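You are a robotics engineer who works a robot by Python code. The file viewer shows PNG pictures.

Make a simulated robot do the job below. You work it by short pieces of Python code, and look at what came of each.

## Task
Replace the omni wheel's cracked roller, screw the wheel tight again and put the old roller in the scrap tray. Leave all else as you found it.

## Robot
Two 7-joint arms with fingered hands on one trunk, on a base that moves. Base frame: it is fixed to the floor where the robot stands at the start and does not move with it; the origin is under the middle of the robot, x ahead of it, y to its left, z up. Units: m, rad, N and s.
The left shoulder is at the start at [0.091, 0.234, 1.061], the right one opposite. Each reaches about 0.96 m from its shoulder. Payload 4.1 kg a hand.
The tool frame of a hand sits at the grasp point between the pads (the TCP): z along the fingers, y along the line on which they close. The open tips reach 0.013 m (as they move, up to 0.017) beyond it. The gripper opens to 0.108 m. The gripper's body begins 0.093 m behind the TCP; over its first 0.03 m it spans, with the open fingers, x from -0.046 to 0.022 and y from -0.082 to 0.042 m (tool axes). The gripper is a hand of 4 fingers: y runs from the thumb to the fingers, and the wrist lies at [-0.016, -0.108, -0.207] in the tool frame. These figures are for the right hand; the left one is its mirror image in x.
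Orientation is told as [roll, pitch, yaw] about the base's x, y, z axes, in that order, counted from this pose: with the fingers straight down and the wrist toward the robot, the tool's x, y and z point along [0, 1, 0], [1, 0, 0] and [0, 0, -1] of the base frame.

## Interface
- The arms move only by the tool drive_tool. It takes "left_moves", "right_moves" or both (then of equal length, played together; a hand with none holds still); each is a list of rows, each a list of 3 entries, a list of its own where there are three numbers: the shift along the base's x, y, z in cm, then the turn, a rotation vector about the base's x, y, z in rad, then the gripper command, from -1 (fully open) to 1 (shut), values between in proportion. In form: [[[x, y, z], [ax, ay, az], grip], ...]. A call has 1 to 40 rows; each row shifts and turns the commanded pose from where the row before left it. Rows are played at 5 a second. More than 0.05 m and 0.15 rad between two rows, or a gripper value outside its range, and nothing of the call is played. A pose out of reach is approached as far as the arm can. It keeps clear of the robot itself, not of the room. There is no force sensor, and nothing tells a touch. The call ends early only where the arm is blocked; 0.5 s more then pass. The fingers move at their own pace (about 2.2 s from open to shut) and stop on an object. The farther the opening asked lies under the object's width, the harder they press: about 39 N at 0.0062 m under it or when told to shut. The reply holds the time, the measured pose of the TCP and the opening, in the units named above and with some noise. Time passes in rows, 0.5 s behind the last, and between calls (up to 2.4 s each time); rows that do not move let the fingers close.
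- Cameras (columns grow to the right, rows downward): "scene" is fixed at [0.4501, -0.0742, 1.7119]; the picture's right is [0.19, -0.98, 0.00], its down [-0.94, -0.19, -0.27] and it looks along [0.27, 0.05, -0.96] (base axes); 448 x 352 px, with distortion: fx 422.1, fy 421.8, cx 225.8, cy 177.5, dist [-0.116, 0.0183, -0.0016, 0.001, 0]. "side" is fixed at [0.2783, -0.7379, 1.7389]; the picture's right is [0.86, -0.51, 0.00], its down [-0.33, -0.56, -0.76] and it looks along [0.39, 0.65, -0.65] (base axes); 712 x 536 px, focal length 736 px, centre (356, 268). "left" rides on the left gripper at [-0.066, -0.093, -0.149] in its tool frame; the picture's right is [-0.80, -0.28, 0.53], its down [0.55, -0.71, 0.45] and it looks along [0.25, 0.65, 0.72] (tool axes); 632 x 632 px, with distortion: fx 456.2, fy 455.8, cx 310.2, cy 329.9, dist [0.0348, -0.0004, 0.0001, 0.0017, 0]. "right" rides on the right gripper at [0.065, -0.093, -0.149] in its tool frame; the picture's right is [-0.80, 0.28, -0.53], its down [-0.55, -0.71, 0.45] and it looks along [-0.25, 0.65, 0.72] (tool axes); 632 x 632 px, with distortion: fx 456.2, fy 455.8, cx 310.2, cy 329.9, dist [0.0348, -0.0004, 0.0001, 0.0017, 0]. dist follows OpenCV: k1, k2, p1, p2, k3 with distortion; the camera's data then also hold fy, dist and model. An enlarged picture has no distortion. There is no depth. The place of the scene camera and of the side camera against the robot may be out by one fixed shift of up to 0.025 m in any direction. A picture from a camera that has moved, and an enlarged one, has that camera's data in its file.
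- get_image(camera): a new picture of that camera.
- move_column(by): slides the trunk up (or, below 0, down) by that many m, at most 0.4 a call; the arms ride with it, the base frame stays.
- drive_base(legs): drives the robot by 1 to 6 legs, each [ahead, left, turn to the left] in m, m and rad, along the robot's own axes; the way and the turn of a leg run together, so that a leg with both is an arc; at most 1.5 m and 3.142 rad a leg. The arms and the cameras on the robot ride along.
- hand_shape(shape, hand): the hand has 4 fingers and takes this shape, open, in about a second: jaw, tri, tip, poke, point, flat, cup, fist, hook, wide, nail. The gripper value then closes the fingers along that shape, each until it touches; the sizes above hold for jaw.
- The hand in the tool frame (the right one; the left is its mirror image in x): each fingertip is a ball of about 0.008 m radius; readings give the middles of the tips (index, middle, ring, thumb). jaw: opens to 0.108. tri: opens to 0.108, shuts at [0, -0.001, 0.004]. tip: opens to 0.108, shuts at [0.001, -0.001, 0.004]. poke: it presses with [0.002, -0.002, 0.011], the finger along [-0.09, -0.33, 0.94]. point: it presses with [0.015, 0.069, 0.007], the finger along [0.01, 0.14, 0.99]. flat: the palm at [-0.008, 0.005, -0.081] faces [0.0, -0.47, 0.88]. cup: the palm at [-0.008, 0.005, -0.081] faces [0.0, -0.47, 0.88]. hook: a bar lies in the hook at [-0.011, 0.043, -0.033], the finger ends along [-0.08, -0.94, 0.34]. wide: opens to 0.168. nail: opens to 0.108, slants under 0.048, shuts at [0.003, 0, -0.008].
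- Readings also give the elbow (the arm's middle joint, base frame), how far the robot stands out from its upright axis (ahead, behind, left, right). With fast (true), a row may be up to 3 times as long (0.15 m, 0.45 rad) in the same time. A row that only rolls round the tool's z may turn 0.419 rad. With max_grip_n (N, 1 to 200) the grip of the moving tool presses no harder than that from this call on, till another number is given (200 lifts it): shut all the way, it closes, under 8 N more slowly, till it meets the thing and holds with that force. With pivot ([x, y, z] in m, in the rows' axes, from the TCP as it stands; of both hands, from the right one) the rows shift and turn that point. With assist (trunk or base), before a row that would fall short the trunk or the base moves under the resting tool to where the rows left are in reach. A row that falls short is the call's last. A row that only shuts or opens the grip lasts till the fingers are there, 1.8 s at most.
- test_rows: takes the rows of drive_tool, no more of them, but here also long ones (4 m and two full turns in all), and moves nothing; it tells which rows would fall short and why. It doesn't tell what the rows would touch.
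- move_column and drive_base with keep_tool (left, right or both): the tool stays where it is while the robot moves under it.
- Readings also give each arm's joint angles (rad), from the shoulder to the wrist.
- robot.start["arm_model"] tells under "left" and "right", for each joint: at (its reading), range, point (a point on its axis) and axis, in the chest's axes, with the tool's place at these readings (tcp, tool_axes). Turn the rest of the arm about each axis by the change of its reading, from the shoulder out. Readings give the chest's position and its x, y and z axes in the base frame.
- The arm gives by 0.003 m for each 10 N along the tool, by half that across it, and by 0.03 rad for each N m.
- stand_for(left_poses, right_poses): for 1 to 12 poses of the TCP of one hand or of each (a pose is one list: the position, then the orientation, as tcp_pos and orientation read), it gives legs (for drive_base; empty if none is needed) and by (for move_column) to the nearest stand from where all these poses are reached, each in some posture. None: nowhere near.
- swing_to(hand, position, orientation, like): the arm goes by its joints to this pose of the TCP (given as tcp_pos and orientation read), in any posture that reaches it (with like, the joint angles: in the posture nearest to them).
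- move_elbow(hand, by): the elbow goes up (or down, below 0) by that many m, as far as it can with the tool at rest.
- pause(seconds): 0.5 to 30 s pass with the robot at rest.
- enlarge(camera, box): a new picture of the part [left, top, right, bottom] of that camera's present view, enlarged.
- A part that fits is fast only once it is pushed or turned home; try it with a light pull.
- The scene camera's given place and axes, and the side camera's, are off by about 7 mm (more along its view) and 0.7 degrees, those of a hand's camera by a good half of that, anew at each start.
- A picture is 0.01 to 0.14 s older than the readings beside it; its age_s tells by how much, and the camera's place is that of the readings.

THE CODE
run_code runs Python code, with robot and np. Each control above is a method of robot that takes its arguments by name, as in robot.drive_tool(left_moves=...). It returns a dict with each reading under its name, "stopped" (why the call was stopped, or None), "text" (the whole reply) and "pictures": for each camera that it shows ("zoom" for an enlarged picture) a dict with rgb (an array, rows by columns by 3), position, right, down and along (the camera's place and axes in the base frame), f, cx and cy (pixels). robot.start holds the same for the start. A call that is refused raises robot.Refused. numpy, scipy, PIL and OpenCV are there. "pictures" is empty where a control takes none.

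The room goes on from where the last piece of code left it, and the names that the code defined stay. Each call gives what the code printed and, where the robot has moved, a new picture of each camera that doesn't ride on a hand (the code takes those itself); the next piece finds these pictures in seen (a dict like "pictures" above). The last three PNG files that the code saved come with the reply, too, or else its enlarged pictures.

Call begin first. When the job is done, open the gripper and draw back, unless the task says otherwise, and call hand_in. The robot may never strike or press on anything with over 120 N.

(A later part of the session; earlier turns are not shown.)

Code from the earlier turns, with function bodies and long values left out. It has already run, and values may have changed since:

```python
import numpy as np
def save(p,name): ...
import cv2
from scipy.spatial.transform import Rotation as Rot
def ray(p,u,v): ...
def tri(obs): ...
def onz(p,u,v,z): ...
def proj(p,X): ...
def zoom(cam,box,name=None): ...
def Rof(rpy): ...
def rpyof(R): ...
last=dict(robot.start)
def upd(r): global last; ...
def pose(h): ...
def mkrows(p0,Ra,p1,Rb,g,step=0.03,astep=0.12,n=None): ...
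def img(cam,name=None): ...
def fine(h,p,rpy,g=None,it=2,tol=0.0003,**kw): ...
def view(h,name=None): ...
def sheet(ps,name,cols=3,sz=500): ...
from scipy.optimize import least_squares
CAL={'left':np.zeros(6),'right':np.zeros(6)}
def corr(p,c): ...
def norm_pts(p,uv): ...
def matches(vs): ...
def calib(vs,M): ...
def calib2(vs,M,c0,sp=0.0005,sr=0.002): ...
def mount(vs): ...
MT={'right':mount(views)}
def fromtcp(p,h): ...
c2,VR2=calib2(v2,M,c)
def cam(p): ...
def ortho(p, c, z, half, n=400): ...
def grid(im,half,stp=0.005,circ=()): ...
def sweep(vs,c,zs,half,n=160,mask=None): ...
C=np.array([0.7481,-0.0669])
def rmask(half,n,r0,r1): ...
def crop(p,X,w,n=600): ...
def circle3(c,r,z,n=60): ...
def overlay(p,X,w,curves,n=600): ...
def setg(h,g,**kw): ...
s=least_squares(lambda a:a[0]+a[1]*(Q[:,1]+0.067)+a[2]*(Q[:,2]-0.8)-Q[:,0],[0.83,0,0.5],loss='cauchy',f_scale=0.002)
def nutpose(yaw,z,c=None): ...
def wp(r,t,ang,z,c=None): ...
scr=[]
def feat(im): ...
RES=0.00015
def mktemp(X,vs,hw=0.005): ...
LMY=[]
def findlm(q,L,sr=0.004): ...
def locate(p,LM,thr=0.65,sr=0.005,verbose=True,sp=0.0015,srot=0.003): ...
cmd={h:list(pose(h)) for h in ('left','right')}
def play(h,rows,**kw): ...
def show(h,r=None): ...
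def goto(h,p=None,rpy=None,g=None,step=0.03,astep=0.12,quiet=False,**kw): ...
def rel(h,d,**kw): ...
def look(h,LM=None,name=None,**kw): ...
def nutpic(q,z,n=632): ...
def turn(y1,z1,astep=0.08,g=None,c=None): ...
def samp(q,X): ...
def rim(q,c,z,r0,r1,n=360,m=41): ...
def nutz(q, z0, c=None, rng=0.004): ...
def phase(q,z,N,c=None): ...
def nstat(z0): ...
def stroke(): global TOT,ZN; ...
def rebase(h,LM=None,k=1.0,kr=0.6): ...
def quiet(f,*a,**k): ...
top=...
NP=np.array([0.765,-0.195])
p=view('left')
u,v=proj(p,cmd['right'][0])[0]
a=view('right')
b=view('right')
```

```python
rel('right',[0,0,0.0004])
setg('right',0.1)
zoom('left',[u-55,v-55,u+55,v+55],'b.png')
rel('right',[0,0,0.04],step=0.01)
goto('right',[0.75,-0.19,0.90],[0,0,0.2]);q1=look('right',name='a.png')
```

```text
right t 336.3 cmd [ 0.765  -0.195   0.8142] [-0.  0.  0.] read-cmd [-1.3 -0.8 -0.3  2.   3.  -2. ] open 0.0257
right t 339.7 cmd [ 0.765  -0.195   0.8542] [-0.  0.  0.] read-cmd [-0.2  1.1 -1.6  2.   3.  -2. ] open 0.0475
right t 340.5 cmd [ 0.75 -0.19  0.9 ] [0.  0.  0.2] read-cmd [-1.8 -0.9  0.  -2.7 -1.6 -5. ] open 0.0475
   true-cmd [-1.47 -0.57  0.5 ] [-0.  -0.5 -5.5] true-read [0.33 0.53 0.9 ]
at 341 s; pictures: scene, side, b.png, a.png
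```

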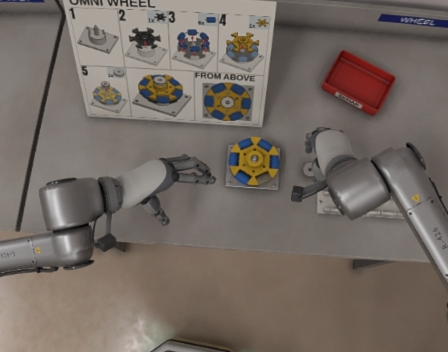

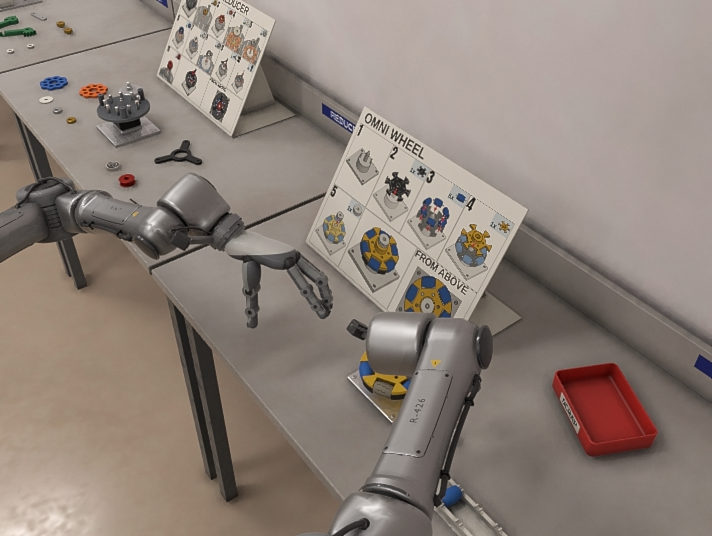

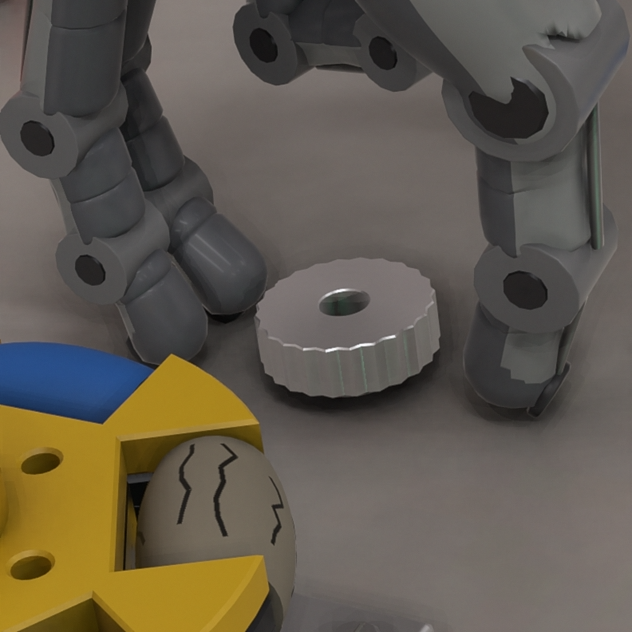

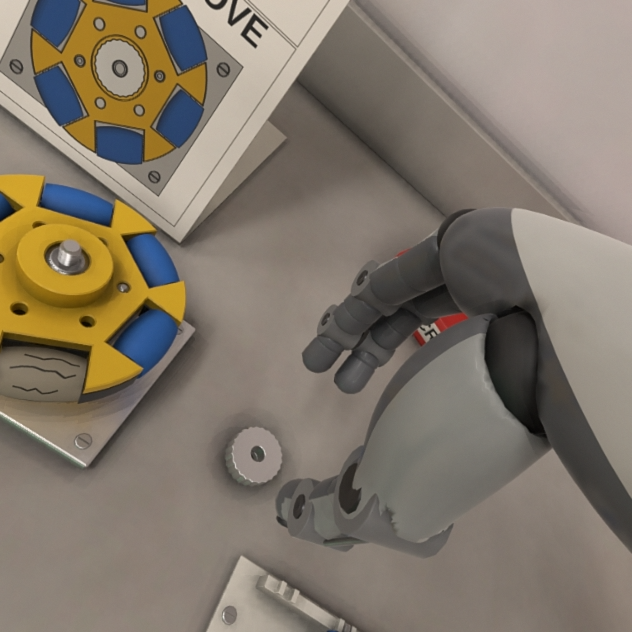

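```python
goto('right',[0.68,-0.29,0.94],[0,0,0.0])
upd(robot.hand_shape(shape='tri',hand='left'))
VL=[]
for p,o in [([0.70,-0.03,0.94],[0,0,-0.6]),([0.73,-0.05,0.93],[0,0,0]),([0.73,-0.03,0.94],[0,0,0.6]),([0.73,-0.02,0.95],[0,-0.2,0.9]),([0.72,-0.02,0.93],[0,-0.4,0]),([0.72,-0.04,0.94],[-0.3,-0.1,-0.3]),([0.73,-0.06,0.96],[0.2,0.1,-0.2]),([0.735,-0.065,0.92],[0,0,-0.9]),([0.745,-0.067,0.91],[0,0,-0.3])]:
    goto('left',p,o,g=0);v=view('left');v['cmd']=(cmd['left'][0].copy(),cmd['left'][1].copy());VL.append(v)
sheet(VL,'a.png',3,420)
print(last['text'])
```

```text
right t 342.5 cmd [ 0.68 -0.29  0.94] [ 0.  0. -0.] read-cmd [-3.  -1.1 -1.8  2.   6.   2. ] open 0.0475
left t 345.1 cmd [ 0.7  -0.03  0.94] [ 0.   0.  -0.6] read-cmd [-2.9 -2.2  1.7 -5.3  1.2  6. ] open 0.0466
left t 347.4 cmd [ 0.73 -0.05  0.93] [-0.  0. -0.] read-cmd [-1.1 -3.7 -0.4 -2.   2.   5. ] open 0.0515
left t 349.4 cmd [ 0.73 -0.03  0.94] [0.  0.  0.6] read-cmd [-1.5 -1.6  0.6  4.4  0.6  0. ] open 0.0515
left t 351.6 cmd [ 0.73 -0.02  0.95] [-0.  -0.2  0.9] read-cmd [-2.3 -2.6  0.5  0.6  0.8  7.2] open 0.0515
left t 354.7 cmd [ 0.72 -0.02  0.93] [ 0.  -0.4 -0. ] read-cmd [-1.2 -0.9  1.4  2.8 -1.   5.2] open 0.0515
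left t 356.8 cmd [ 0.72 -0.04  0.94] [-0.3 -0.1 -0.3] read-cmd [-2.3 -0.9  2.3 -1.5 -1.6  3.9] open 0.0515
left t 358.6 cmd [ 0.73 -0.06  0.96] [ 0.2  0.1 -0.2] read-cmd [-1.  -2.8  1.1  4.7  3.1  3.6] open 0.0515
left t 361.0 cmd [ 0.735 -0.065  0.92 ] [ 0.  -0.  -0.9] read-cmd [-0.3 -1.6  0.2 -1.1 -3.4 10. ] open 0.0515
left t 363.6 cmd [ 0.745 -0.067  0.91 ] [ 0.   0.  -0.3] read-cmd [-1.1 -1.1  0.6  0.7 -1.2  4. ] open 0.0515
time: 364.1
left_tcp_pos: [0.7439, -0.0681, 0.9105]
left_orientation: [0.001, -0.001, -0.296]
left_opening: 0.0515
left_shape: tri
left_fingertips: [[-0.0099, 0.0335, 0.0041], [0.01, 0.0349, 0.004], [0.0273, -0.0072, -0.0597], [0.0029, -0.0348, 0.0028]]
left_joint angles: [1.833, 0.553, -1.695, 1.541, 1.258, -0.937, 1.271]
left_elbow: [0.4567, 0.2648, 1.1799]
right_tcp_pos: [0.6775, -0.2919, 0.9381]
right_orientation: [0.002, 0.006, 0.002]
right_opening: 0.0475
right_shape: tri
right_fingertips: [[0.0087, 0.032, 0.0057], [-0.0093, 0.0322, 0.004], [-0.0272, -0.0075, -0.0595], [-0.0036, -0.0313, 0.0035]]
right_joint angles: [1.482, 1.311, -1.243, 1.639, -1.772, 1.143, -2.41]
right_elbow: [0.3212, -0.5296, 1.1443]
trunk travel left (down, up): [-0.553, 0.387]
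robot x, y, heading: [0.0011, -0.0017, 0.002]
stands out: [0.817, 0.289, 0.338, 0.609]
chest position: [0.0058, -0.0002, 1.0444]
chest axes: [[1.0, 0.0, -0.0048], [0.0, 1.0, 0.0015], [0.0048, -0.0015, 1.0]]
at 364 s; pictures: scene, side, a.png
```

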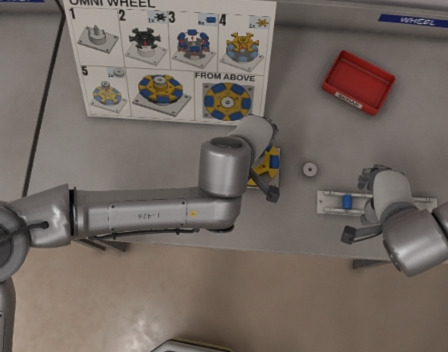

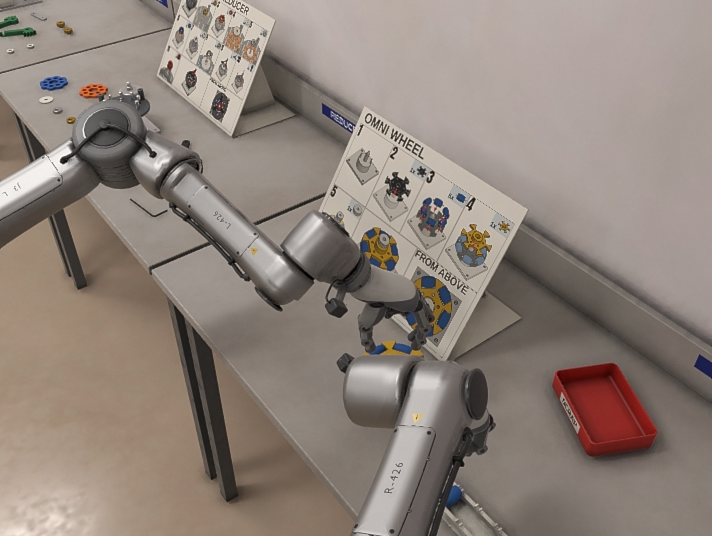

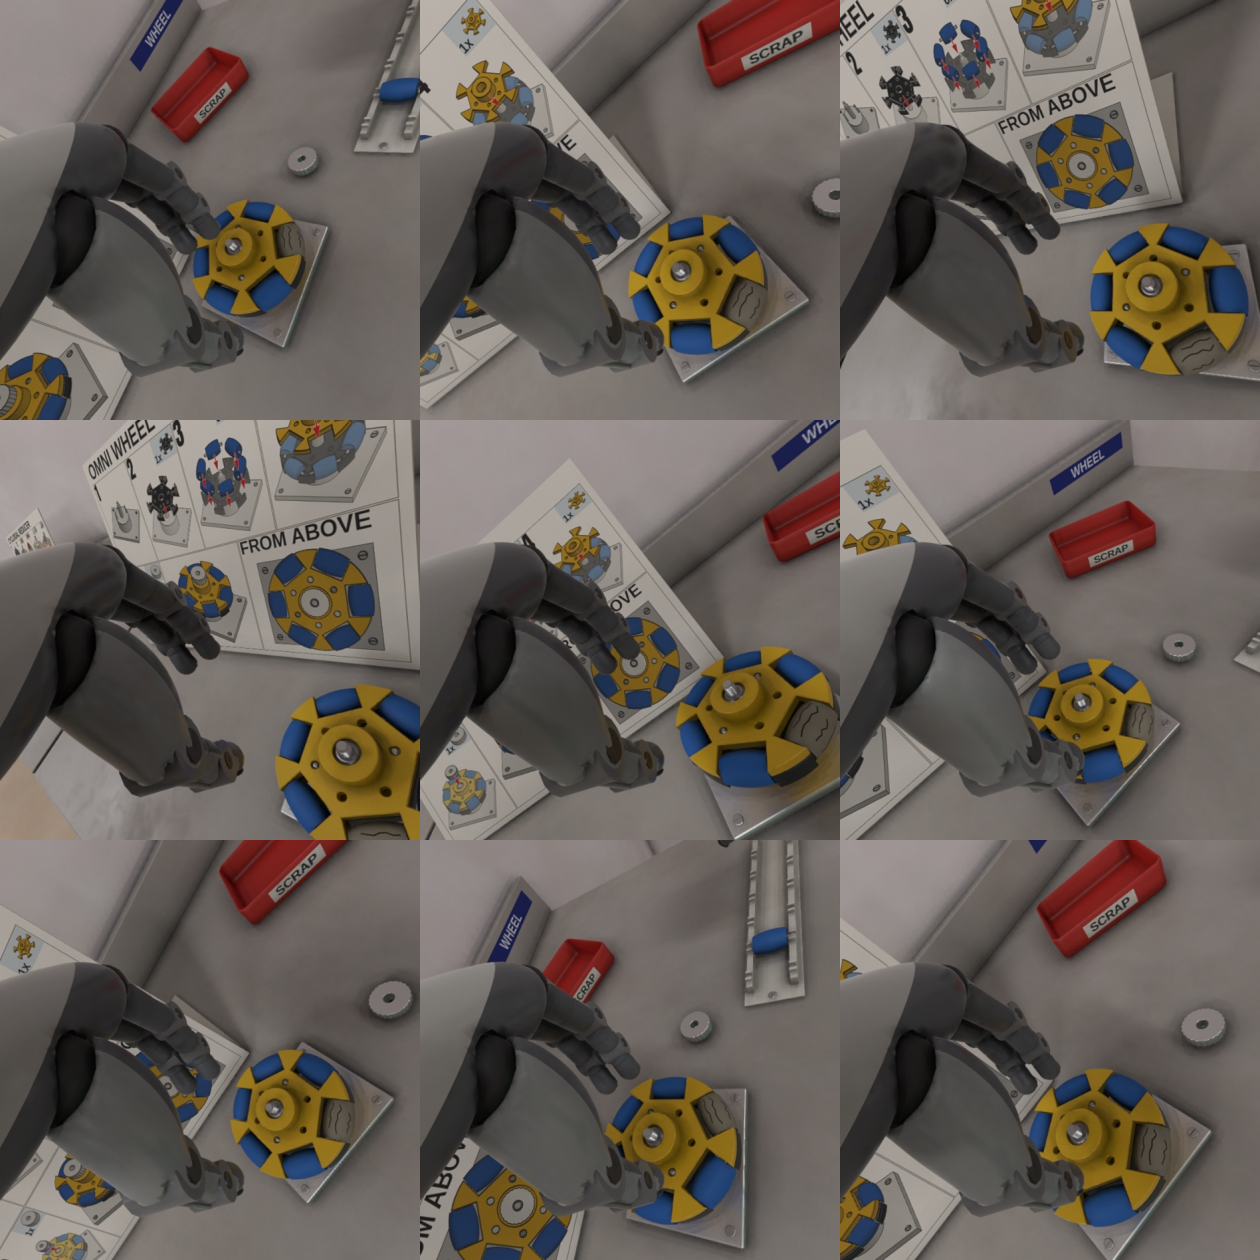

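```python
def patch(p,X,e1,e2,h,n):
    s=np.linspace(h,-h,n);G=X[None,None]+s[:,None,None]*e1+s[None,:,None]*e2
    uv=proj(p,G.reshape(-1,3)).reshape(n,n,2).astype(np.float32)
    return cv2.remap(np.asarray(p['rgb']).astype(np.uint8),uv[...,0],uv[...,1],cv2.INTER_CUBIC)
EX=np.array([1.,0,0]);EY=np.array([0,1.,0])
def mktemp(X,vs,hw=0.005,e1=EX,e2=EY,res=RES):
    X=np.array(X,float);n=int(hw/res)*2+1;h=(n-1)/2*res
    vs=[p for p in vs if np.all((proj(p,X)[0]>15)&(proj(p,X)[0]<617))]
    if len(vs)<2: return None
    F=np.array([feat(patch(p,X,e1,e2,h,n)) for p in vs]);cc=np.nan_to_num(np.corrcoef(F.reshape(len(F),-1)))
    b=np.argmax((cc>0.7).sum(1)+cc.mean(1));k=cc[b]>0.7
    if k.sum()<2: return None
    return dict(X=X,T=np.median(F[k],0).astype(np.float32),n=n,e1=e1,e2=e2,res=res)
def findlm(q,L,sr=0.004):
    res=L.get('res',RES);e1=L.get('e1',EX);e2=L.get('e2',EY)
    m=int(sr/res);n=L['n']+2*m;h=(n-1)/2*res
    if (L['X']-q['position'])@q['along']<0.05: return None
    uv=proj(q,L['X'])[0];H,W=q['rgb'].shape[:2]
    if not(8<uv[0]<W-8 and 8<uv[1]<H-8): return None
    R=cv2.matchTemplate(feat(patch(q,L['X'],e1,e2,h,n)),L['T'],cv2.TM_CCOEFF_NORMED)
    i,j=np.unravel_index(R.argmax(),R.shape)
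    if i in(0,2*m) or j in (0,2*m): return None
    di=0.5*(R[i-1,j]-R[i+1,j])/(R[i-1,j]-2*R[i,j]+R[i+1,j]);dj=0.5*(R[i,j-1]-R[i,j+1])/(R[i,j-1]-2*R[i,j]+R[i,j+1])
    Y=L['X']-(i+di-m)*res*e1-(j+dj-m)*res*e2
    return proj(q,Y)[0],R[i,j]
a0,ay,az=s.x
nrm=np.array([1,-ay,-az]);nrm/=np.linalg.norm(nrm);ch2=np.array([ay,1,0]);ch2/=np.linalg.norm(ch2);ch1=np.cross(ch2,nrm);ch1*=np.sign(ch1[2])
X0=np.array([a0+ay*(0.03+0.067)+az*0.1,0.03,0.9])
big=patch(VR2[6],X0,ch1,ch2,0.12,800);g=cv2.cvtColor(big,cv2.COLOR_RGB2GRAY)
cs=cv2.goodFeaturesToTrack(g,70,0.03,40)[:,0]
LMC=[mktemp(X0+(0.12-v*0.24/799)*ch1+(0.12-u*0.24/799)*ch2,VR2,0.009,ch1,ch2,0.0003) for u,v in cs]
LMC=[L for L in LMC if L is not None and L['X'][1]>-0.065 and L['X'][2]>0.812]
scr.append(scr[1]+scr[2]-scr[0])
LMB=[mktemp([X[0],X[1],0.8088],VR2+[q1],0.006) for X in scr];LMB=[L for L in LMB if L is not None]
print(len(LMC),len(LMB))
MT['left']=mount(VL);CAL['left']=np.zeros(6)
def obs_of(q,LM,sr,thr=0.7):
    ob=[(L['X'],findlm(q,L,sr)) for L in LM];return [(X,o[0]) for X,o in ob if o is not None and o[1]>thr]
def calib3(h,vs,c0,LM,sr):
    CAL[h]=c0.copy()
    OB=[obs_of(cam(p),LM,sr) for p in vs];print([len(o) for o in OB]);n=len(vs)
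    def mk(x,i):
        d=dict(vs[i]);P,R=d['tcp'];y=x[6+6*i:12+6*i];d['tcp']=(P+y[:3],Rot.from_rotvec(y[3:]).as_matrix()@R);return corr(fromtcp(d,h),x[:6])
    def r1(x): return np.concatenate([(proj(mk(x,i),np.array([o[0] for o in OB[i]]))-np.array([o[1] for o in OB[i]])).ravel() for i in range(n) if OB[i]])
    def res(x,sc):
        e=r1(x)/sc;return np.r_[np.sign(e)*np.sqrt(2*np.log1p(e**2/2)),(x[6:].reshape(-1,6)/np.array([.0007]*3+[.0015]*3)).ravel(),x[:6]/np.array([.008]*3+[.005]*3)]
    x=np.r_[c0,np.zeros(6*n)]
    for sc in (4,1,0.4): x=least_squares(res,x,args=(sc,),x_scale=0.002,max_nfev=40).x
    print('med',np.median(abs(r1(x))),x[:6]);print(np.round(x[6:].reshape(-1,6)*1000,1));CAL[h]=x[:6]
calib3('left',VL,np.zeros(6),LMY+LMB+LMC,0.011)
calib3('left',VL,CAL['left'],LMY+LMB+LMC,0.004)
```

```text
63 2
[37, 44, 66, 75, 47, 32, 28, 34, 30]
med 0.12224296353284103 [-0.0081  0.0005  0.0048 -0.0003  0.0032  0.0084]
[[ 0.5  0.1 -0.4 -0.1  0.5  0.6]
 [-0.6  0.5  1.4  0.7 -1.6  0.2]
 [ 0.8 -0.9 -0.5 -1.6  1.5 -0.8]
 [ 0.8  0.9 -0.   0.5  1.3 -1.4]
 [-0.4  0.2 -0.4 -1.2  0.5  0.4]
 [ 0.8  0.2 -0.2 -0.8 -0.7  1. ]
 [-0.3  0.4  0.1 -0.1  0.3  1.3]
 [-0.4  0.3  0.3  0.4 -0.4  0. ]
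 [-0.5 -0.3 -0.4  0.  -1.1 -1.2]]
[37, 43, 65, 71, 48, 31, 28, 33, 28]
med 0.10627317119840995 [-0.008   0.0003  0.0048 -0.0003  0.0032  0.0084]
[[ 0.5  0.1 -0.4 -0.   0.6  0.6]
 [-0.6  0.5  1.4  1.  -1.5  0.3]
 [ 0.8 -0.9 -0.5 -1.5  1.5 -0.8]
 [ 0.8  0.9 -0.   0.6  1.3 -1.5]
 [-0.4  0.2 -0.4 -1.3  0.8  0.3]
 [ 0.8  0.2 -0.3 -0.7 -0.8  1.1]
 [-0.3  0.4  0.1 -0.1  0.3  1.5]
 [-0.4  0.3  0.3  0.2 -0.5 -0.3]
 [-0.5 -0.3 -0.3 -0.3 -1.2 -1.1]]
at 364 s; pictures: none, as the robot has not moved
```

```python
LMA=LMY+LMB+LMC
VL2=[locate(p,LMA) for p in VL]
zh=sweep(VL2,C,np.arange(0.860,0.875,0.0002),0.022,160,rmask(0.022,160,0.012,0.020));print('hub',zh)
zs=sweep(VL2,C,np.arange(0.868,0.882,0.0002),0.005,80,rmask(0.005,80,0,0.0045));print('stud',zs)
q=VL2[-1];P,R=q['tcp'];tips=[P+R@np.array(t) for t in last['left_fingertips']]
def ball(q,X,r):
    d=X-q['position'];d/=np.linalg.norm(d);a=np.cross(d,[0,0,1]);a/=np.linalg.norm(a);b=np.cross(d,a);t=np.linspace(0,2*np.pi,40)[:,None]
    return X+r*(a*np.cos(t)+b*np.sin(t))
im1=overlay(q,tips[0],150,[ball(q,t,0.008) for t in tips[:2]])
P,R=q1['tcp'];tr=[P+R@np.array(t) for t in last['right_fingertips']]
im2=overlay(q1,tr[0],150,[ball(q1,t,0.008) for t in tr[:2]])
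cv_=[circle3(C,0.018,zh[0]),circle3(C,0.004,zs[0]),circle3(C,0.008,zh[0])]
sheet([im1,im2,overlay(VL2[4],[*C,0.865],140,cv_),overlay(VL2[3],[*C,0.865],140,cv_)],'a.png',2,600)
u,v=proj(q,[*C,0.862])[0];zoom('left',[u-55,v-55,u+55,v+55],'b.png');
```

```text
loc n 34 med px 0.18 true-read mm [ 0.5789  0.0467 -0.4408] mrad [0.3164 0.9617 0.8675] true [ 0.6983 -0.0338  0.9408] [-0.0033 -0.003  -0.5931]
loc n 42 med px 0.15 true-read mm [-0.5991  0.4771  1.394 ] mrad [ 1.0471 -1.6089  0.1959] true [ 0.7281 -0.0527  0.9307] [-0.001   0.0004  0.0032]
loc n 67 med px 0.13 true-read mm [ 0.8363 -0.8694 -0.5667] mrad [-1.3712  1.1325 -0.9124] true [ 0.7291 -0.0324  0.9405] [ 0.0035 -0.0033  0.6011]
loc n 70 med px 0.11 true-read mm [ 0.7797  0.906  -0.0033] mrad [ 0.5773  1.3519 -1.438 ] true [ 0.7285 -0.0217  0.9504] [ 0.0024 -0.1996  0.9053]
loc n 46 med px 0.16 true-read mm [-0.4262  0.1774 -0.3321] mrad [-1.3447  0.9014  0.3661] true [ 0.7184 -0.0208  0.9312] [ 0.0015 -0.4001  0.0049]
loc n 32 med px 0.17 true-read mm [ 0.8537  0.146  -0.3938] mrad [-0.6019 -1.3632  1.3734] true [ 0.7185 -0.0417  0.9408] [-0.3012 -0.1025 -0.2946]
loc n 25 med px 0.22 true-read mm [-0.2342  0.3818  0.1155] mrad [-0.1535  0.8905  1.628 ] true [ 0.7288 -0.0621  0.9612] [ 0.2027  0.1008 -0.1984]
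loc n 33 med px 0.18 true-read mm [-0.3696  0.3165  0.3051] mrad [ 0.4553 -0.361  -0.4815] true [ 0.7342 -0.0665  0.9204] [ 0.0006 -0.0029 -0.8915]
loc n 26 med px 0.24 true-read mm [-0.5335 -0.256  -0.4096] mrad [-0.3006 -1.7566 -1.3815] true [ 0.7434 -0.0684  0.9101] [ 0.0012 -0.0028 -0.2974]
hub (np.float64(0.8661999999999993), np.float64(0.8589177768216752))
stud (np.float64(0.8739999999999993), np.float64(0.7731218821549896))
at 364 s; pictures: a.png, b.png
```

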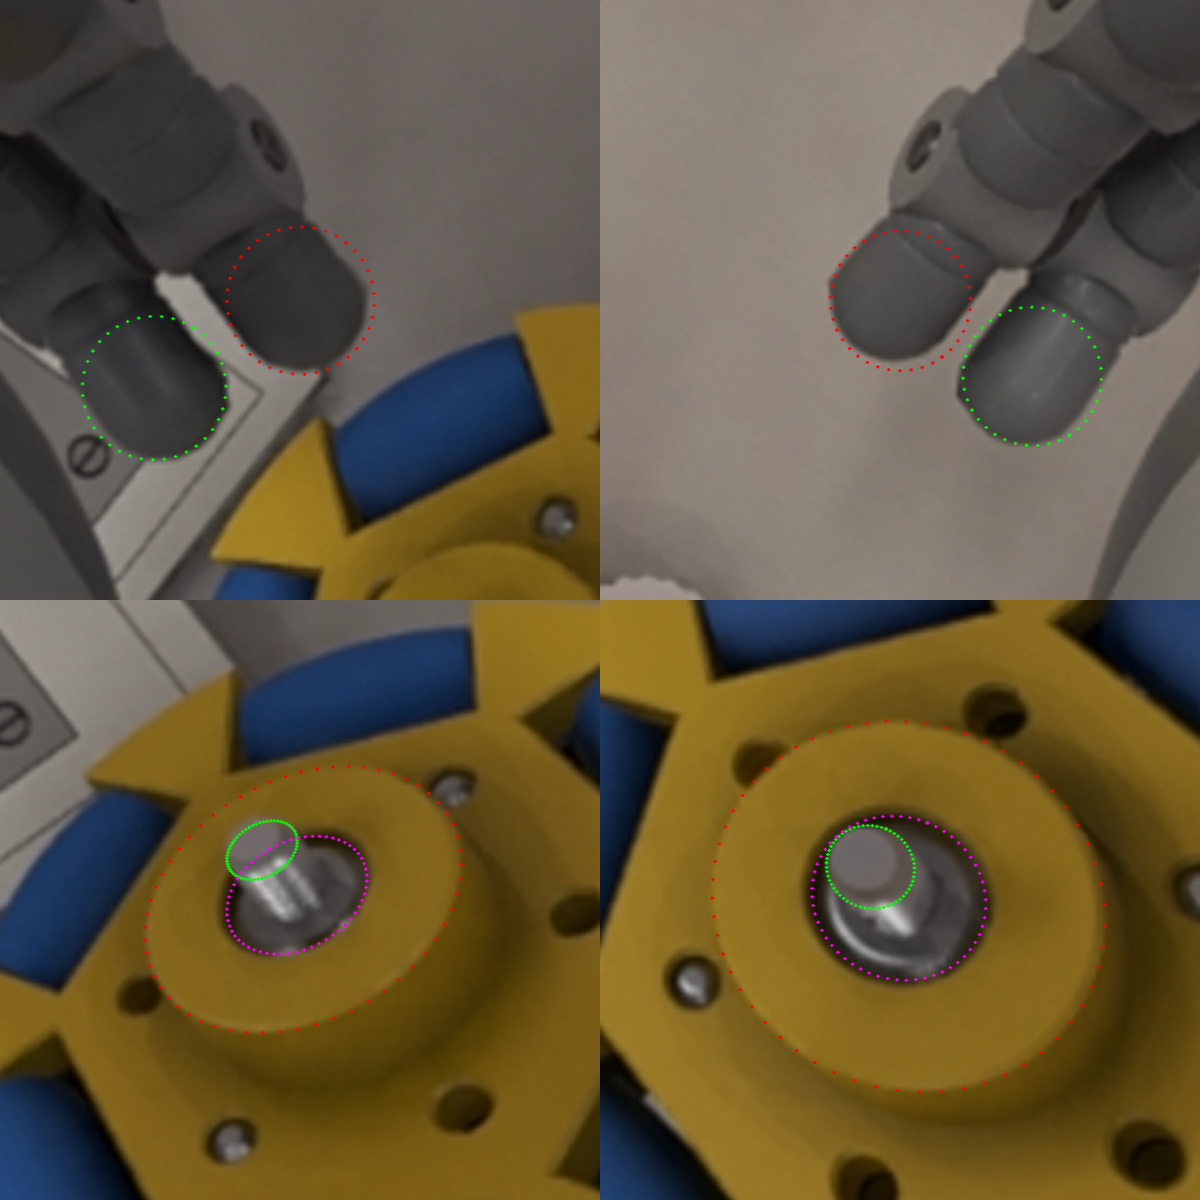

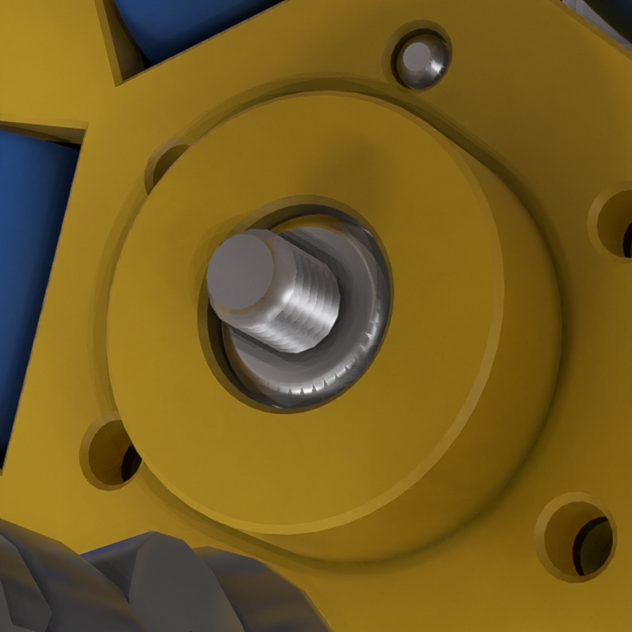

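```python
YL=-0.3
def hubpose(z,yaw=YL): return np.array([*C,z])-Rof([0,0,yaw])@np.array([0.0005,0.0008,0])
rebase('left',LMA)
goto('left',hubpose(0.88),[0,0,YL],step=0.01);rebase('left',LMA)
goto('left',hubpose(0.8670),[0,0,YL],step=0.004);q=rebase('left',LMA)
goto('left',hubpose(0.8668),[0,0,YL]);qa=look('left',LMA)
setg('left',1,max_grip_n=15);show('left');print(last['left_fingertips']);qb=look('left',LMA)
goto('right',[0.70,-0.22,0.90],[0.0,-0.35,0.6])
pr=view('right');u,v=proj(cam(pr),[*C,0.86])[0];print(u,v)
sheet([qa,qb,pr,zoom('right',[max(0,u-90),v-90,max(0,u-90)+180,v+90])],'a.png',2,632)
```

```text
true-cmd [-1.61 -1.27  0.13] [ 0.1 -3.1  2.8] true-read [-0.51 -0.27 -0.37]
left t 366.0 cmd [ 0.7472 -0.0671  0.88  ] [ 0.   0.  -0.3] read-cmd [-0.9 -0.8 -0.3  2.6 -1.8  4. ] open 0.0515
   true-cmd [-0.95  0.32 -0.02] [ 0.1 -2.6  2.8] true-read [-0.06  1.08  0.08]
left t 367.7 cmd [ 0.7472 -0.0671  0.867 ] [ 0.   0.  -0.3] read-cmd [-0.2 -0.8  0.5  2.6 -1.8  4. ] open 0.0515
   true-cmd [ 0.46 -0.24  0.78] [ 0. -3.  3.] true-read [0.65 0.61 0.38]
left t 368.8 cmd [ 0.7472 -0.0671  0.8668] [ 0.   0.  -0.3] read-cmd [ 0.1 -0.8  0.3  2.  -3.7  4. ] open 0.0531
   true-cmd [0.35 0.21 0.84] [-1.3  3.6  4. ] true-read [0.64 0.57 0.44]
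left t 370.6 cmd [ 0.7472 -0.0671  0.8668] [ 0.   0.  -0.3] read-cmd [ 0.2 -1.1  0.4 -1.   3.5  2. ] open 0.0382
[[-0.0097, 0.0295, 0.0041], [0.0094, 0.0229, 0.0046], [0.0273, -0.0072, -0.0597], [0.0021, -0.0248, 0.0021]]
   true-cmd [ 0.67 -0.56  0.76] [-1.3  4.7  2.8] true-read [0.76 0.3  0.56]
right t 372.9 cmd [ 0.7  -0.22  0.9 ] [-0.   -0.35  0.6 ] read-cmd [ -3.8  -7.8   1.8  -9.9  25.8 -50. ] open 0.0475
157.70524494279798 231.06587188747824
at 374 s; pictures: scene, side, a.png
```

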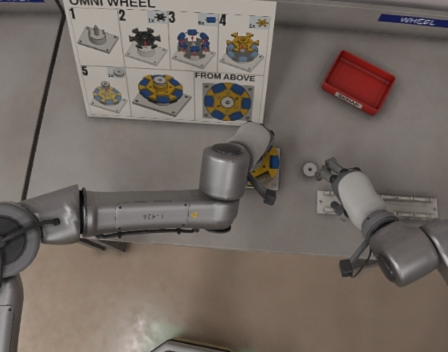

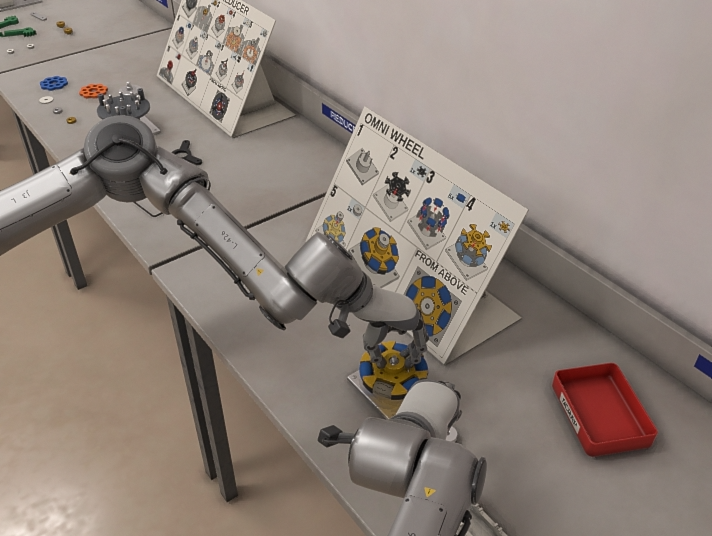

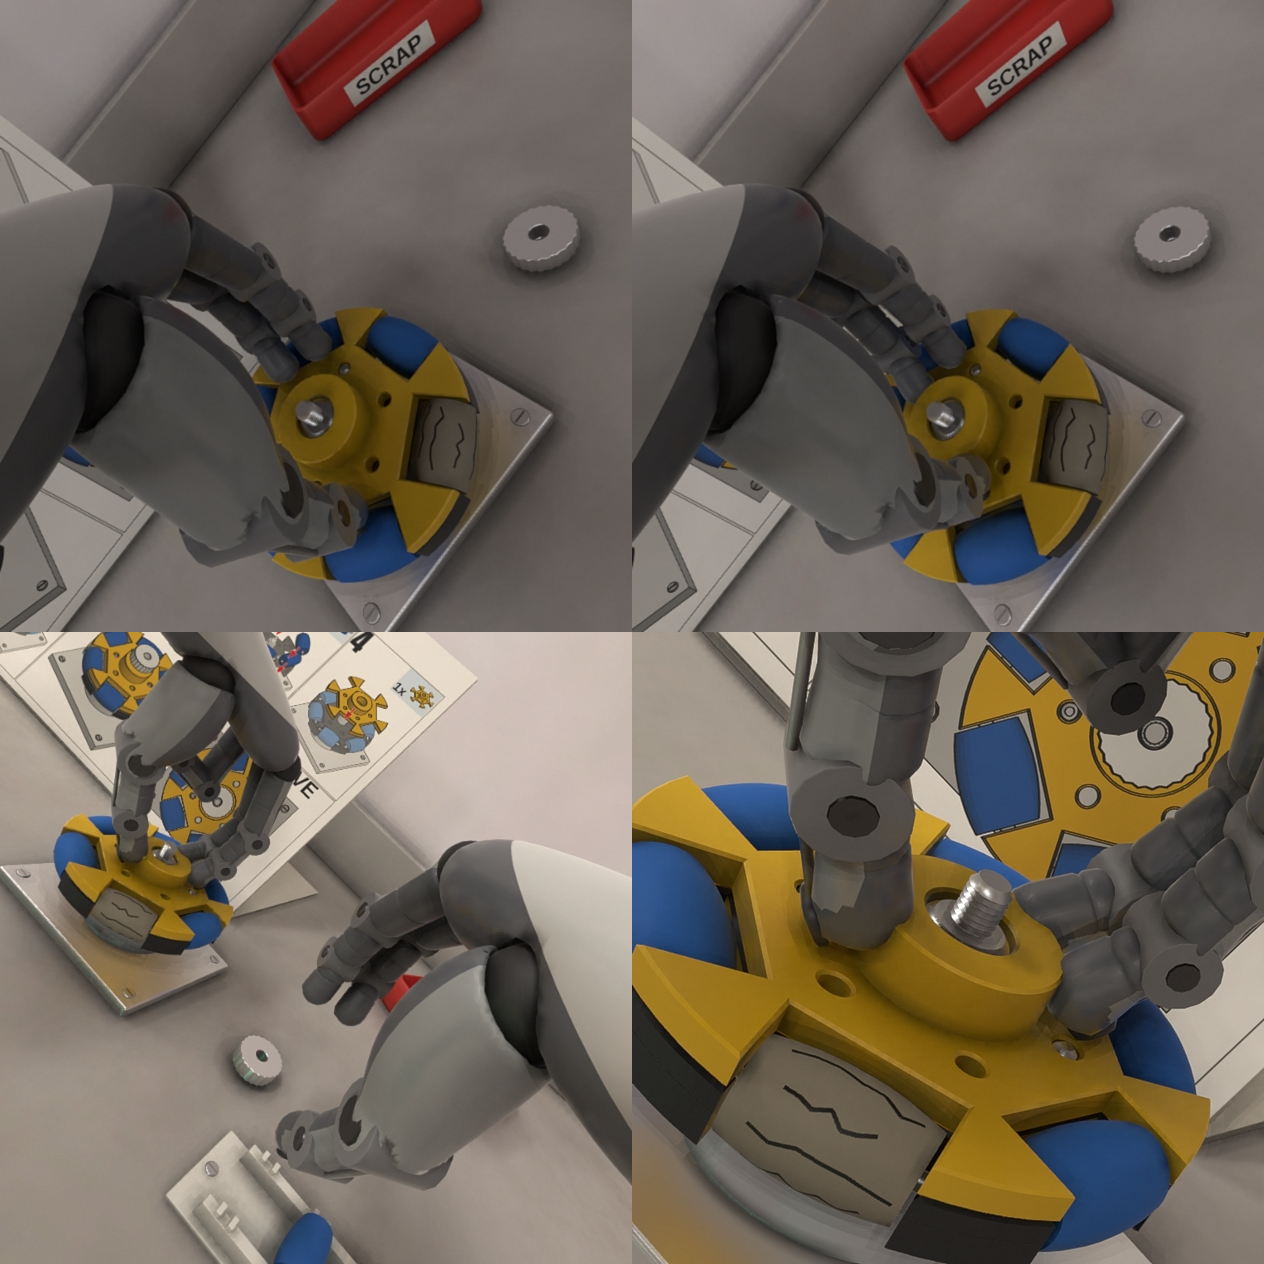

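```python
cmd['right']=list(pose('right'))
goto('right',[0.70,-0.22,0.90],[0.0,-0.35,0.4]);rebase('right',LMA,kr=1)
setg('left',0.12);rel('left',[0,0,0.002]);rebase('left',LMA)
goto('left',hubpose(0.8683),[0,0,YL]);qa=look('left',LMA)
setg('left',1,max_grip_n=15);show('left');print(last['left_fingertips']);qb=look('left',LMA)
pr=view('right');u,v=proj(cam(pr),[*C,0.86])[0];print(u,v)
RB=[max(0,u-90),v-90,max(0,u-90)+180,v+90]
sheet([qb,zoom('right',RB)],'a.png',2,632)
```

```text
right t 375.2 cmd [ 0.7  -0.22  0.9 ] [ 0.   -0.35  0.4 ] read-cmd [-0.5  1.7 -0.4  1.7 -1.5  9.3] open 0.0475
   true-cmd [-0.55  1.61  0.08] [2.  0.4 8.5] true-read [-0.05 -0.09  0.48]
left t 378.1 cmd [ 0.7472 -0.0671  0.8688] [ 0.   0.  -0.3] read-cmd [-0.2  0.8 -0.1  0.6  1.9  1. ] open 0.0472
   true-cmd [ 0.44 -0.25 -1.08] [-0.4  4.8  5.6] true-read [ 0.13 -0.09 -1.38]
left t 379.3 cmd [ 0.7472 -0.0671  0.8683] [ 0.   0.  -0.3] read-cmd [-0.1  0.   0.1  5.4 -2.7 -5. ] open 0.0469
   true-cmd [ 0.68  0.24 -0.07] [ 3.6 -5.1 -3.9] true-read [ 0.67  0.09 -0.07]
left t 381.1 cmd [ 0.7472 -0.0671  0.8683] [ 0.   0.  -0.3] read-cmd [ 0.2  0.   0.3  5.4 -2.7 -5. ] open 0.0254
[[-0.0089, 0.0195, 0.0045], [0.0089, 0.0199, 0.0033], [0.0271, -0.008, -0.061], [0.0009, -0.0192, 0.0029]]
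   true-cmd [ 0.5  -0.12  0.77] [ 3.3 -2.9 -7. ] true-read [ 0.19 -0.26  0.47]
127.50821789041993 233.61261667116935
at 382 s; pictures: scene, side, a.png
```

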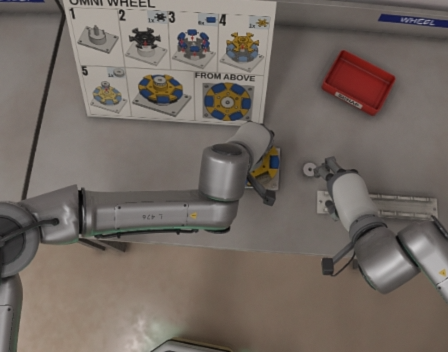

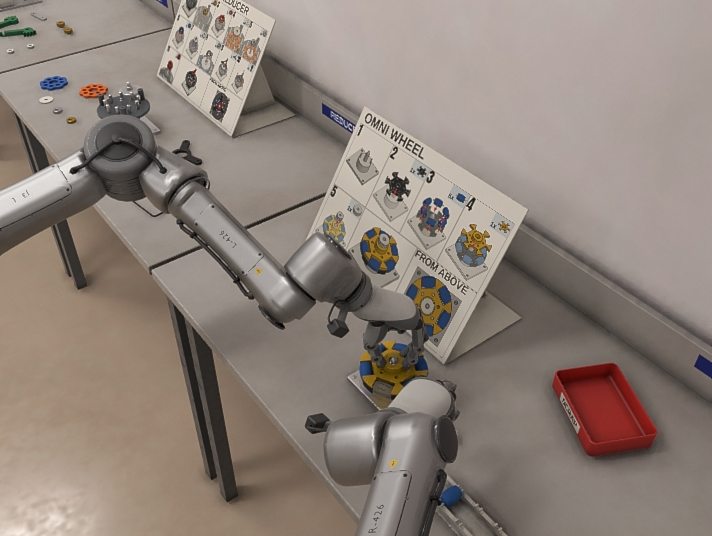

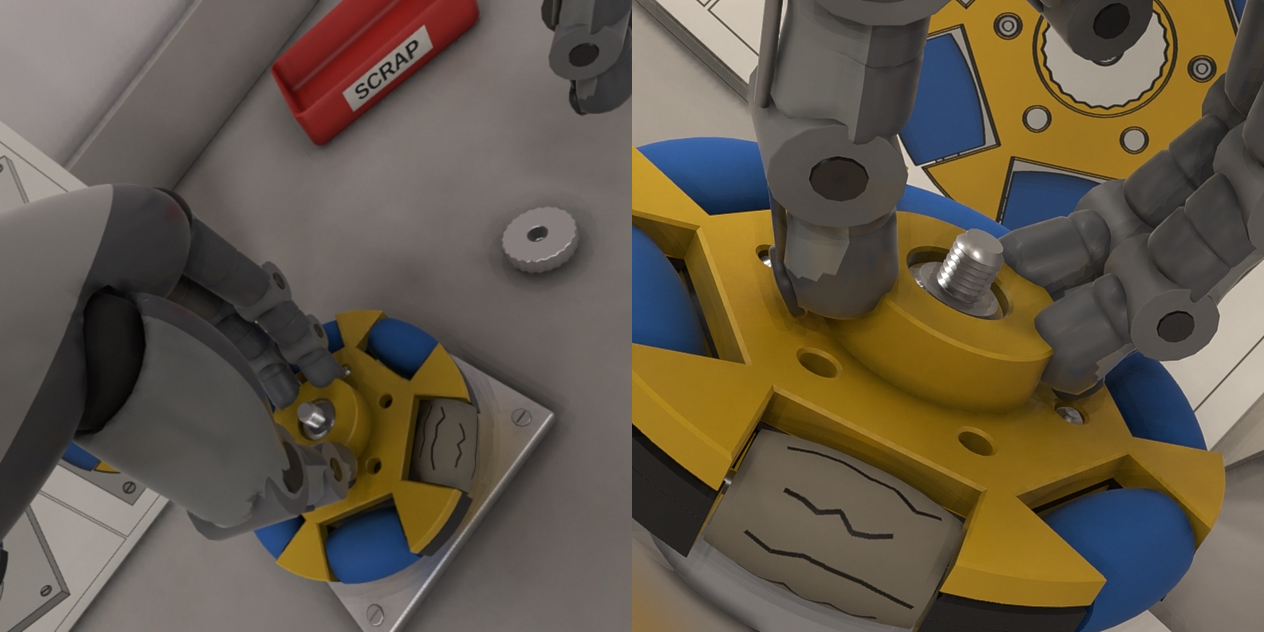

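```python
setg('left',0.29);print(last['left_opening'],last['left_fingertips'])
rebase('left',LMA)
goto('left',hubpose(0.8668),[0,0,YL]);qa=look('left',LMA)
setg('left',1,max_grip_n=12);upd(robot.pause(seconds=1));show('left');print(last['left_fingertips']);qb=look('left',LMA)
sheet([qb,zoom('right',RB)],'a.png',2,632)
```

```text
0.0384 [[-0.01, 0.0268, 0.0041], [0.009, 0.0262, 0.0049], [0.0268, -0.0071, -0.0591], [0.0019, -0.0276, 0.0033]]
   true-cmd [-0.35 -0.45  0.87] [ 4.  -2.3 -7.5] true-read [-0.06 -0.09  0.47]
left t 384.9 cmd [ 0.7472 -0.0671  0.8668] [ 0.   0.  -0.3] read-cmd [ 0.6  1.2  0.6 -1.   0.3 -3. ] open 0.0387
   true-cmd [-0.07 -0.11  1.03] [-2.1  0.4 -3.2] true-read [-0.68 -1.25  0.43]
left t 387.3 cmd [ 0.7472 -0.0671  0.8668] [ 0.   0.  -0.3] read-cmd [ 0.8 -0.3  1.9  1.2  3.8 -2. ] open 0.0259
[[-0.0085, 0.0219, 0.005], [0.0097, 0.022, 0.0042], [0.0267, -0.0059, -0.0692], [0.0014, -0.0223, 0.0026]]
   true-cmd [ 0.08 -0.1   1.42] [-0.5  4.6 -5.2] true-read [-1.23  0.56 -0.28]
at 388 s; pictures: scene, side, a.png
```

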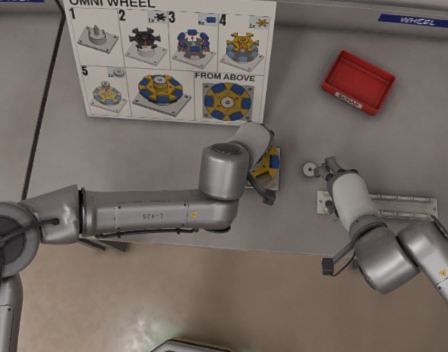

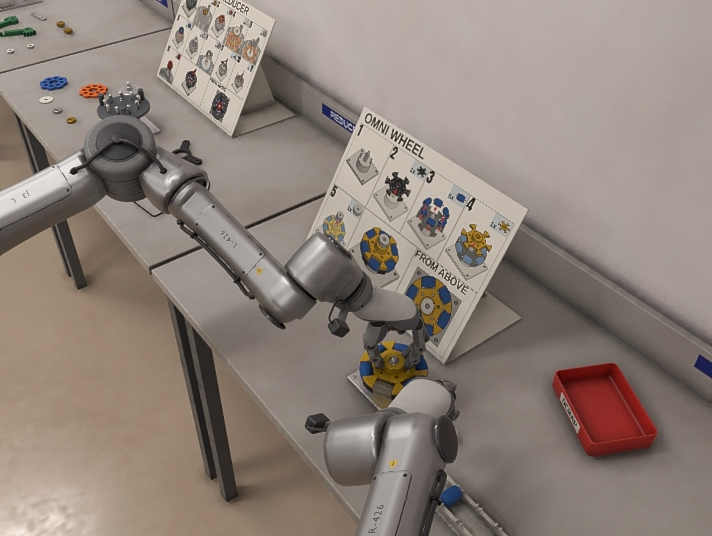

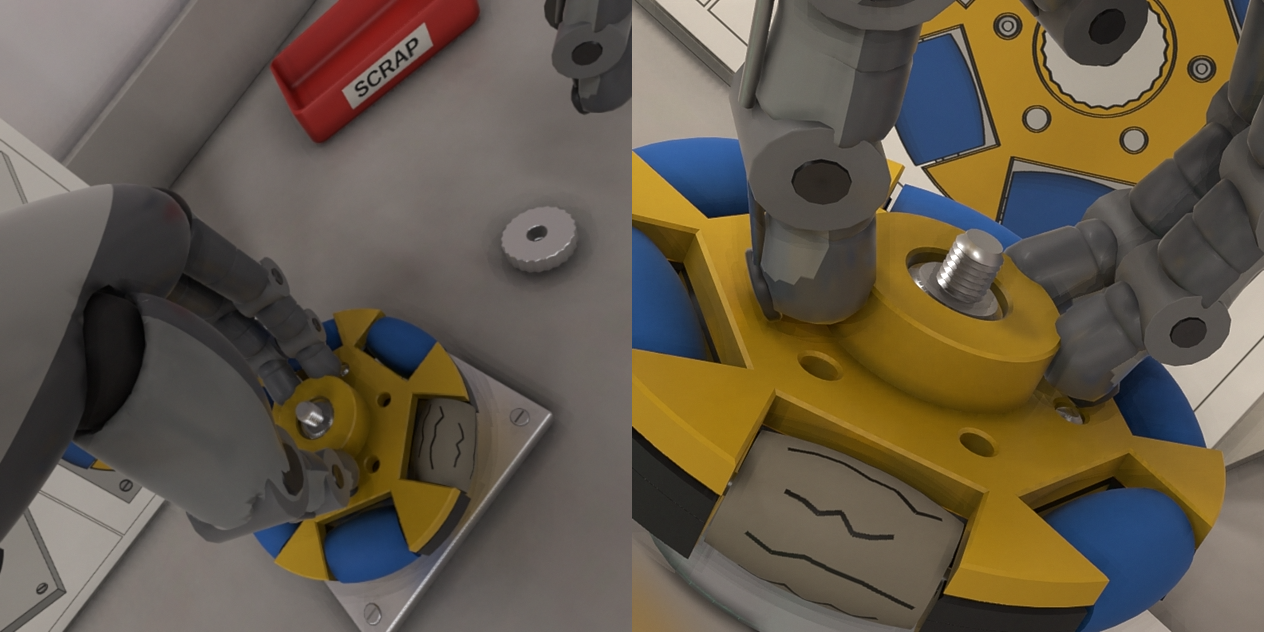

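```python
qgrip=qb
ims=[]
for dz in (0.004,0.006):
    rel('left',[0,0,dz],step=0.0015);ims.append(view('left'));ims.append(zoom('right',RB));print(last['left_fingertips'])
sheet(ims,'a.png',2,632)
```

```text
left t 388.9 cmd [ 0.7472 -0.0671  0.8708] [ 0.   0.  -0.3] read-cmd [ 1.2 -0.3 -1.6  0.6  1.9 -3. ] open 0.0259
[[-0.0093, 0.0215, 0.0045], [0.0102, 0.0218, 0.0052], [0.0269, -0.0035, -0.0717], [0.0014, -0.0223, 0.0026]]
left t 390.9 cmd [ 0.7472 -0.0671  0.8768] [ 0.   0.  -0.3] read-cmd [-0.8  1.1  0.3  0.6  1.9 -2. ] open 0.0258
[[-0.0093, 0.0215, 0.0045], [0.0102, 0.0221, 0.0052], [0.0269, -0.0035, -0.0717], [0.0014, -0.0223, 0.0026]]
at 391 s; pictures: scene, side, a.png
```

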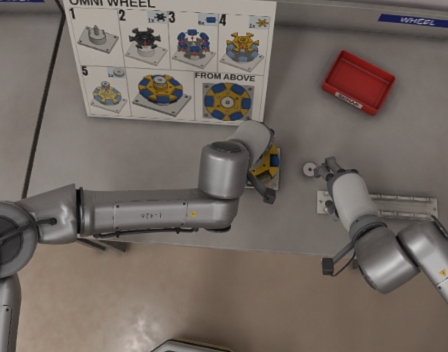

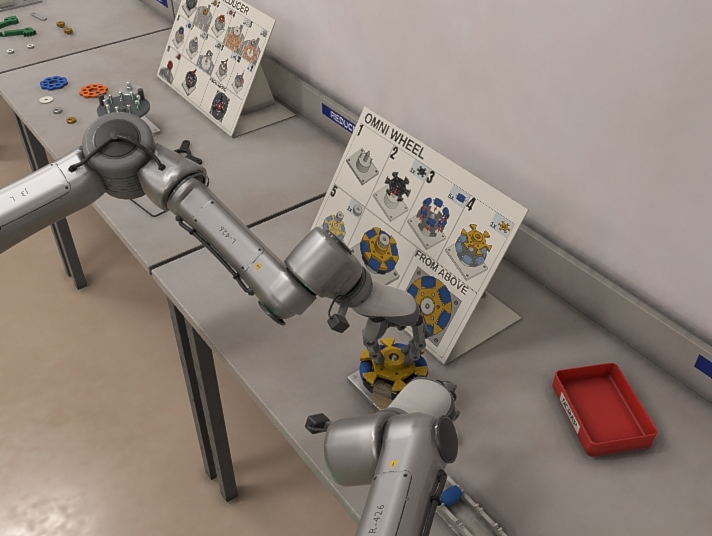

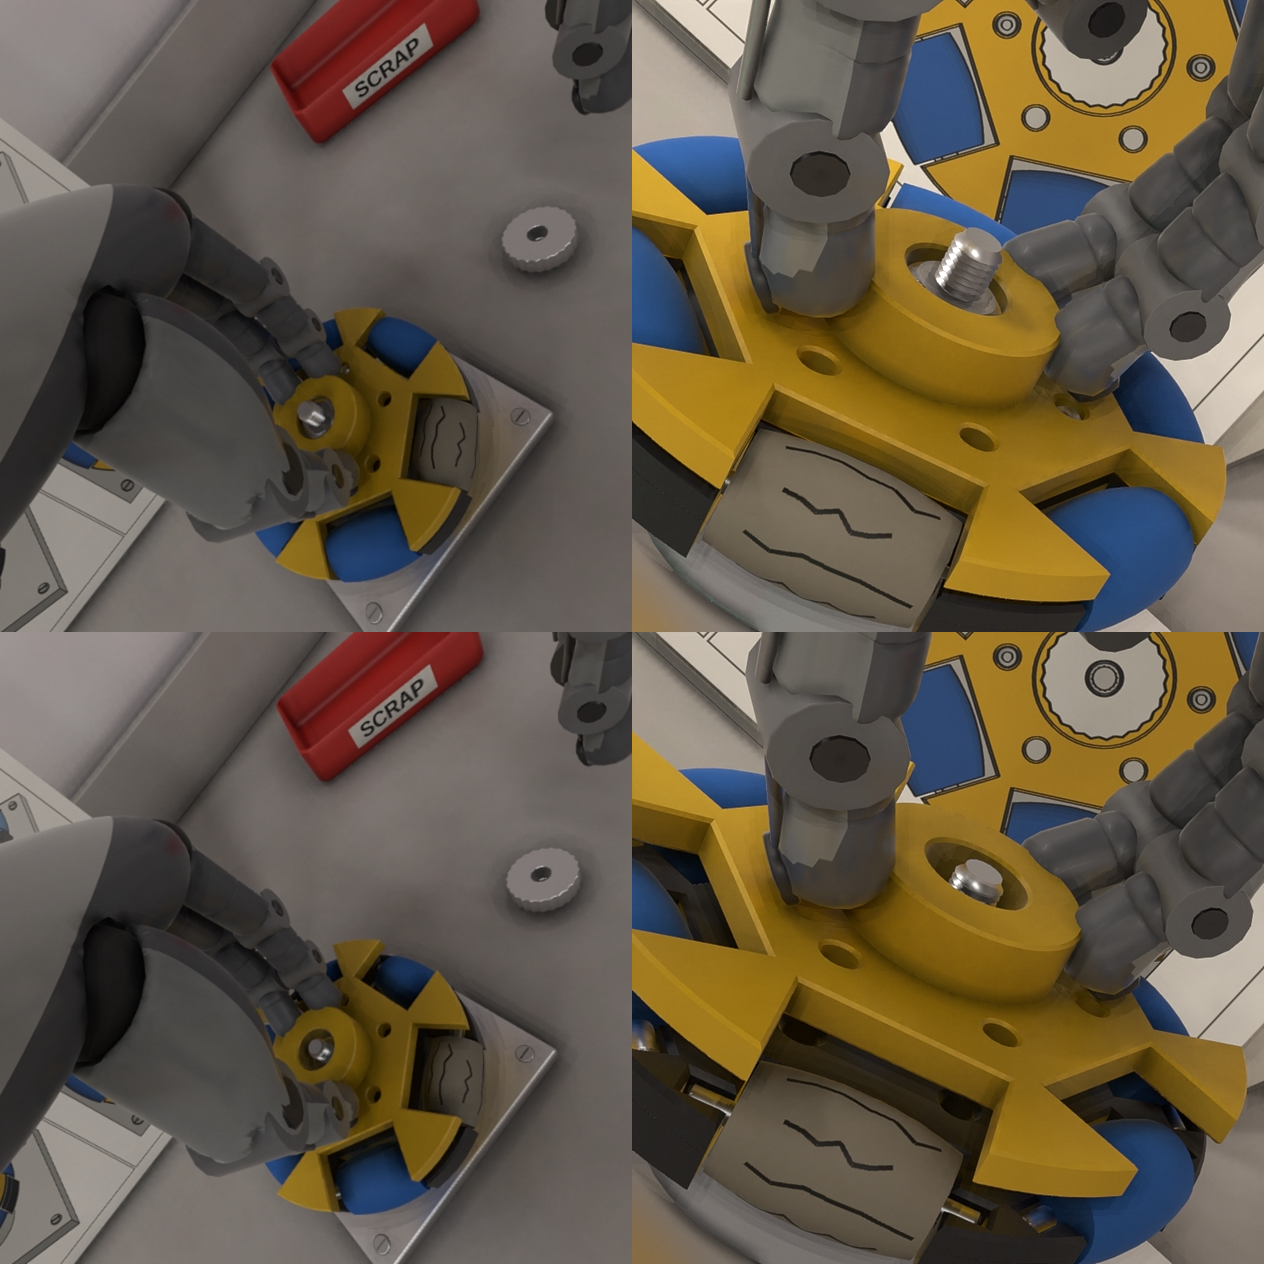

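```python
UP=[]
ims=[]
for dz in (0.008,0.010,0.015):
    rel('left',[0,0,dz],step=0.002);v=view('left');v['cmd']=cmd['left'][0].copy();UP.append(v);ims.append(v);ims.append(zoom('right',[RB[0],RB[1]-30,RB[2]+30,RB[3]]));print(last['left_fingertips'])
sheet(ims,'a.png',2,520)
```

```text
left t 393.1 cmd [ 0.7472 -0.0671  0.8848] [ 0.   0.  -0.3] read-cmd [-0.9  1.5  1.9  2.5  1.3 -2. ] open 0.0266
[[-0.009, 0.0217, 0.0042], [0.0091, 0.0224, 0.0032], [0.0269, -0.0035, -0.0717], [0.001, -0.0229, 0.003]]
left t 395.3 cmd [ 0.7472 -0.0671  0.8948] [ 0.   0.  -0.3] read-cmd [-0.1  0.2 -0.2  2.5  1.3 -2. ] open 0.0262
[[-0.0104, 0.0205, 0.0051], [0.0091, 0.0224, 0.0032], [0.0269, -0.0035, -0.0717], [0.001, -0.0229, 0.003]]
left t 397.9 cmd [ 0.7472 -0.0671  0.9098] [ 0.   0.  -0.3] read-cmd [-1.2  0.6  0.8  2.5  1.3 -2. ] open 0.0268
[[-0.0097, 0.0216, 0.0048], [0.0091, 0.0224, 0.0032], [0.0269, -0.0035, -0.0717], [0.001, -0.0229, 0.003]]
at 398 s; pictures: scene, side, a.png
```

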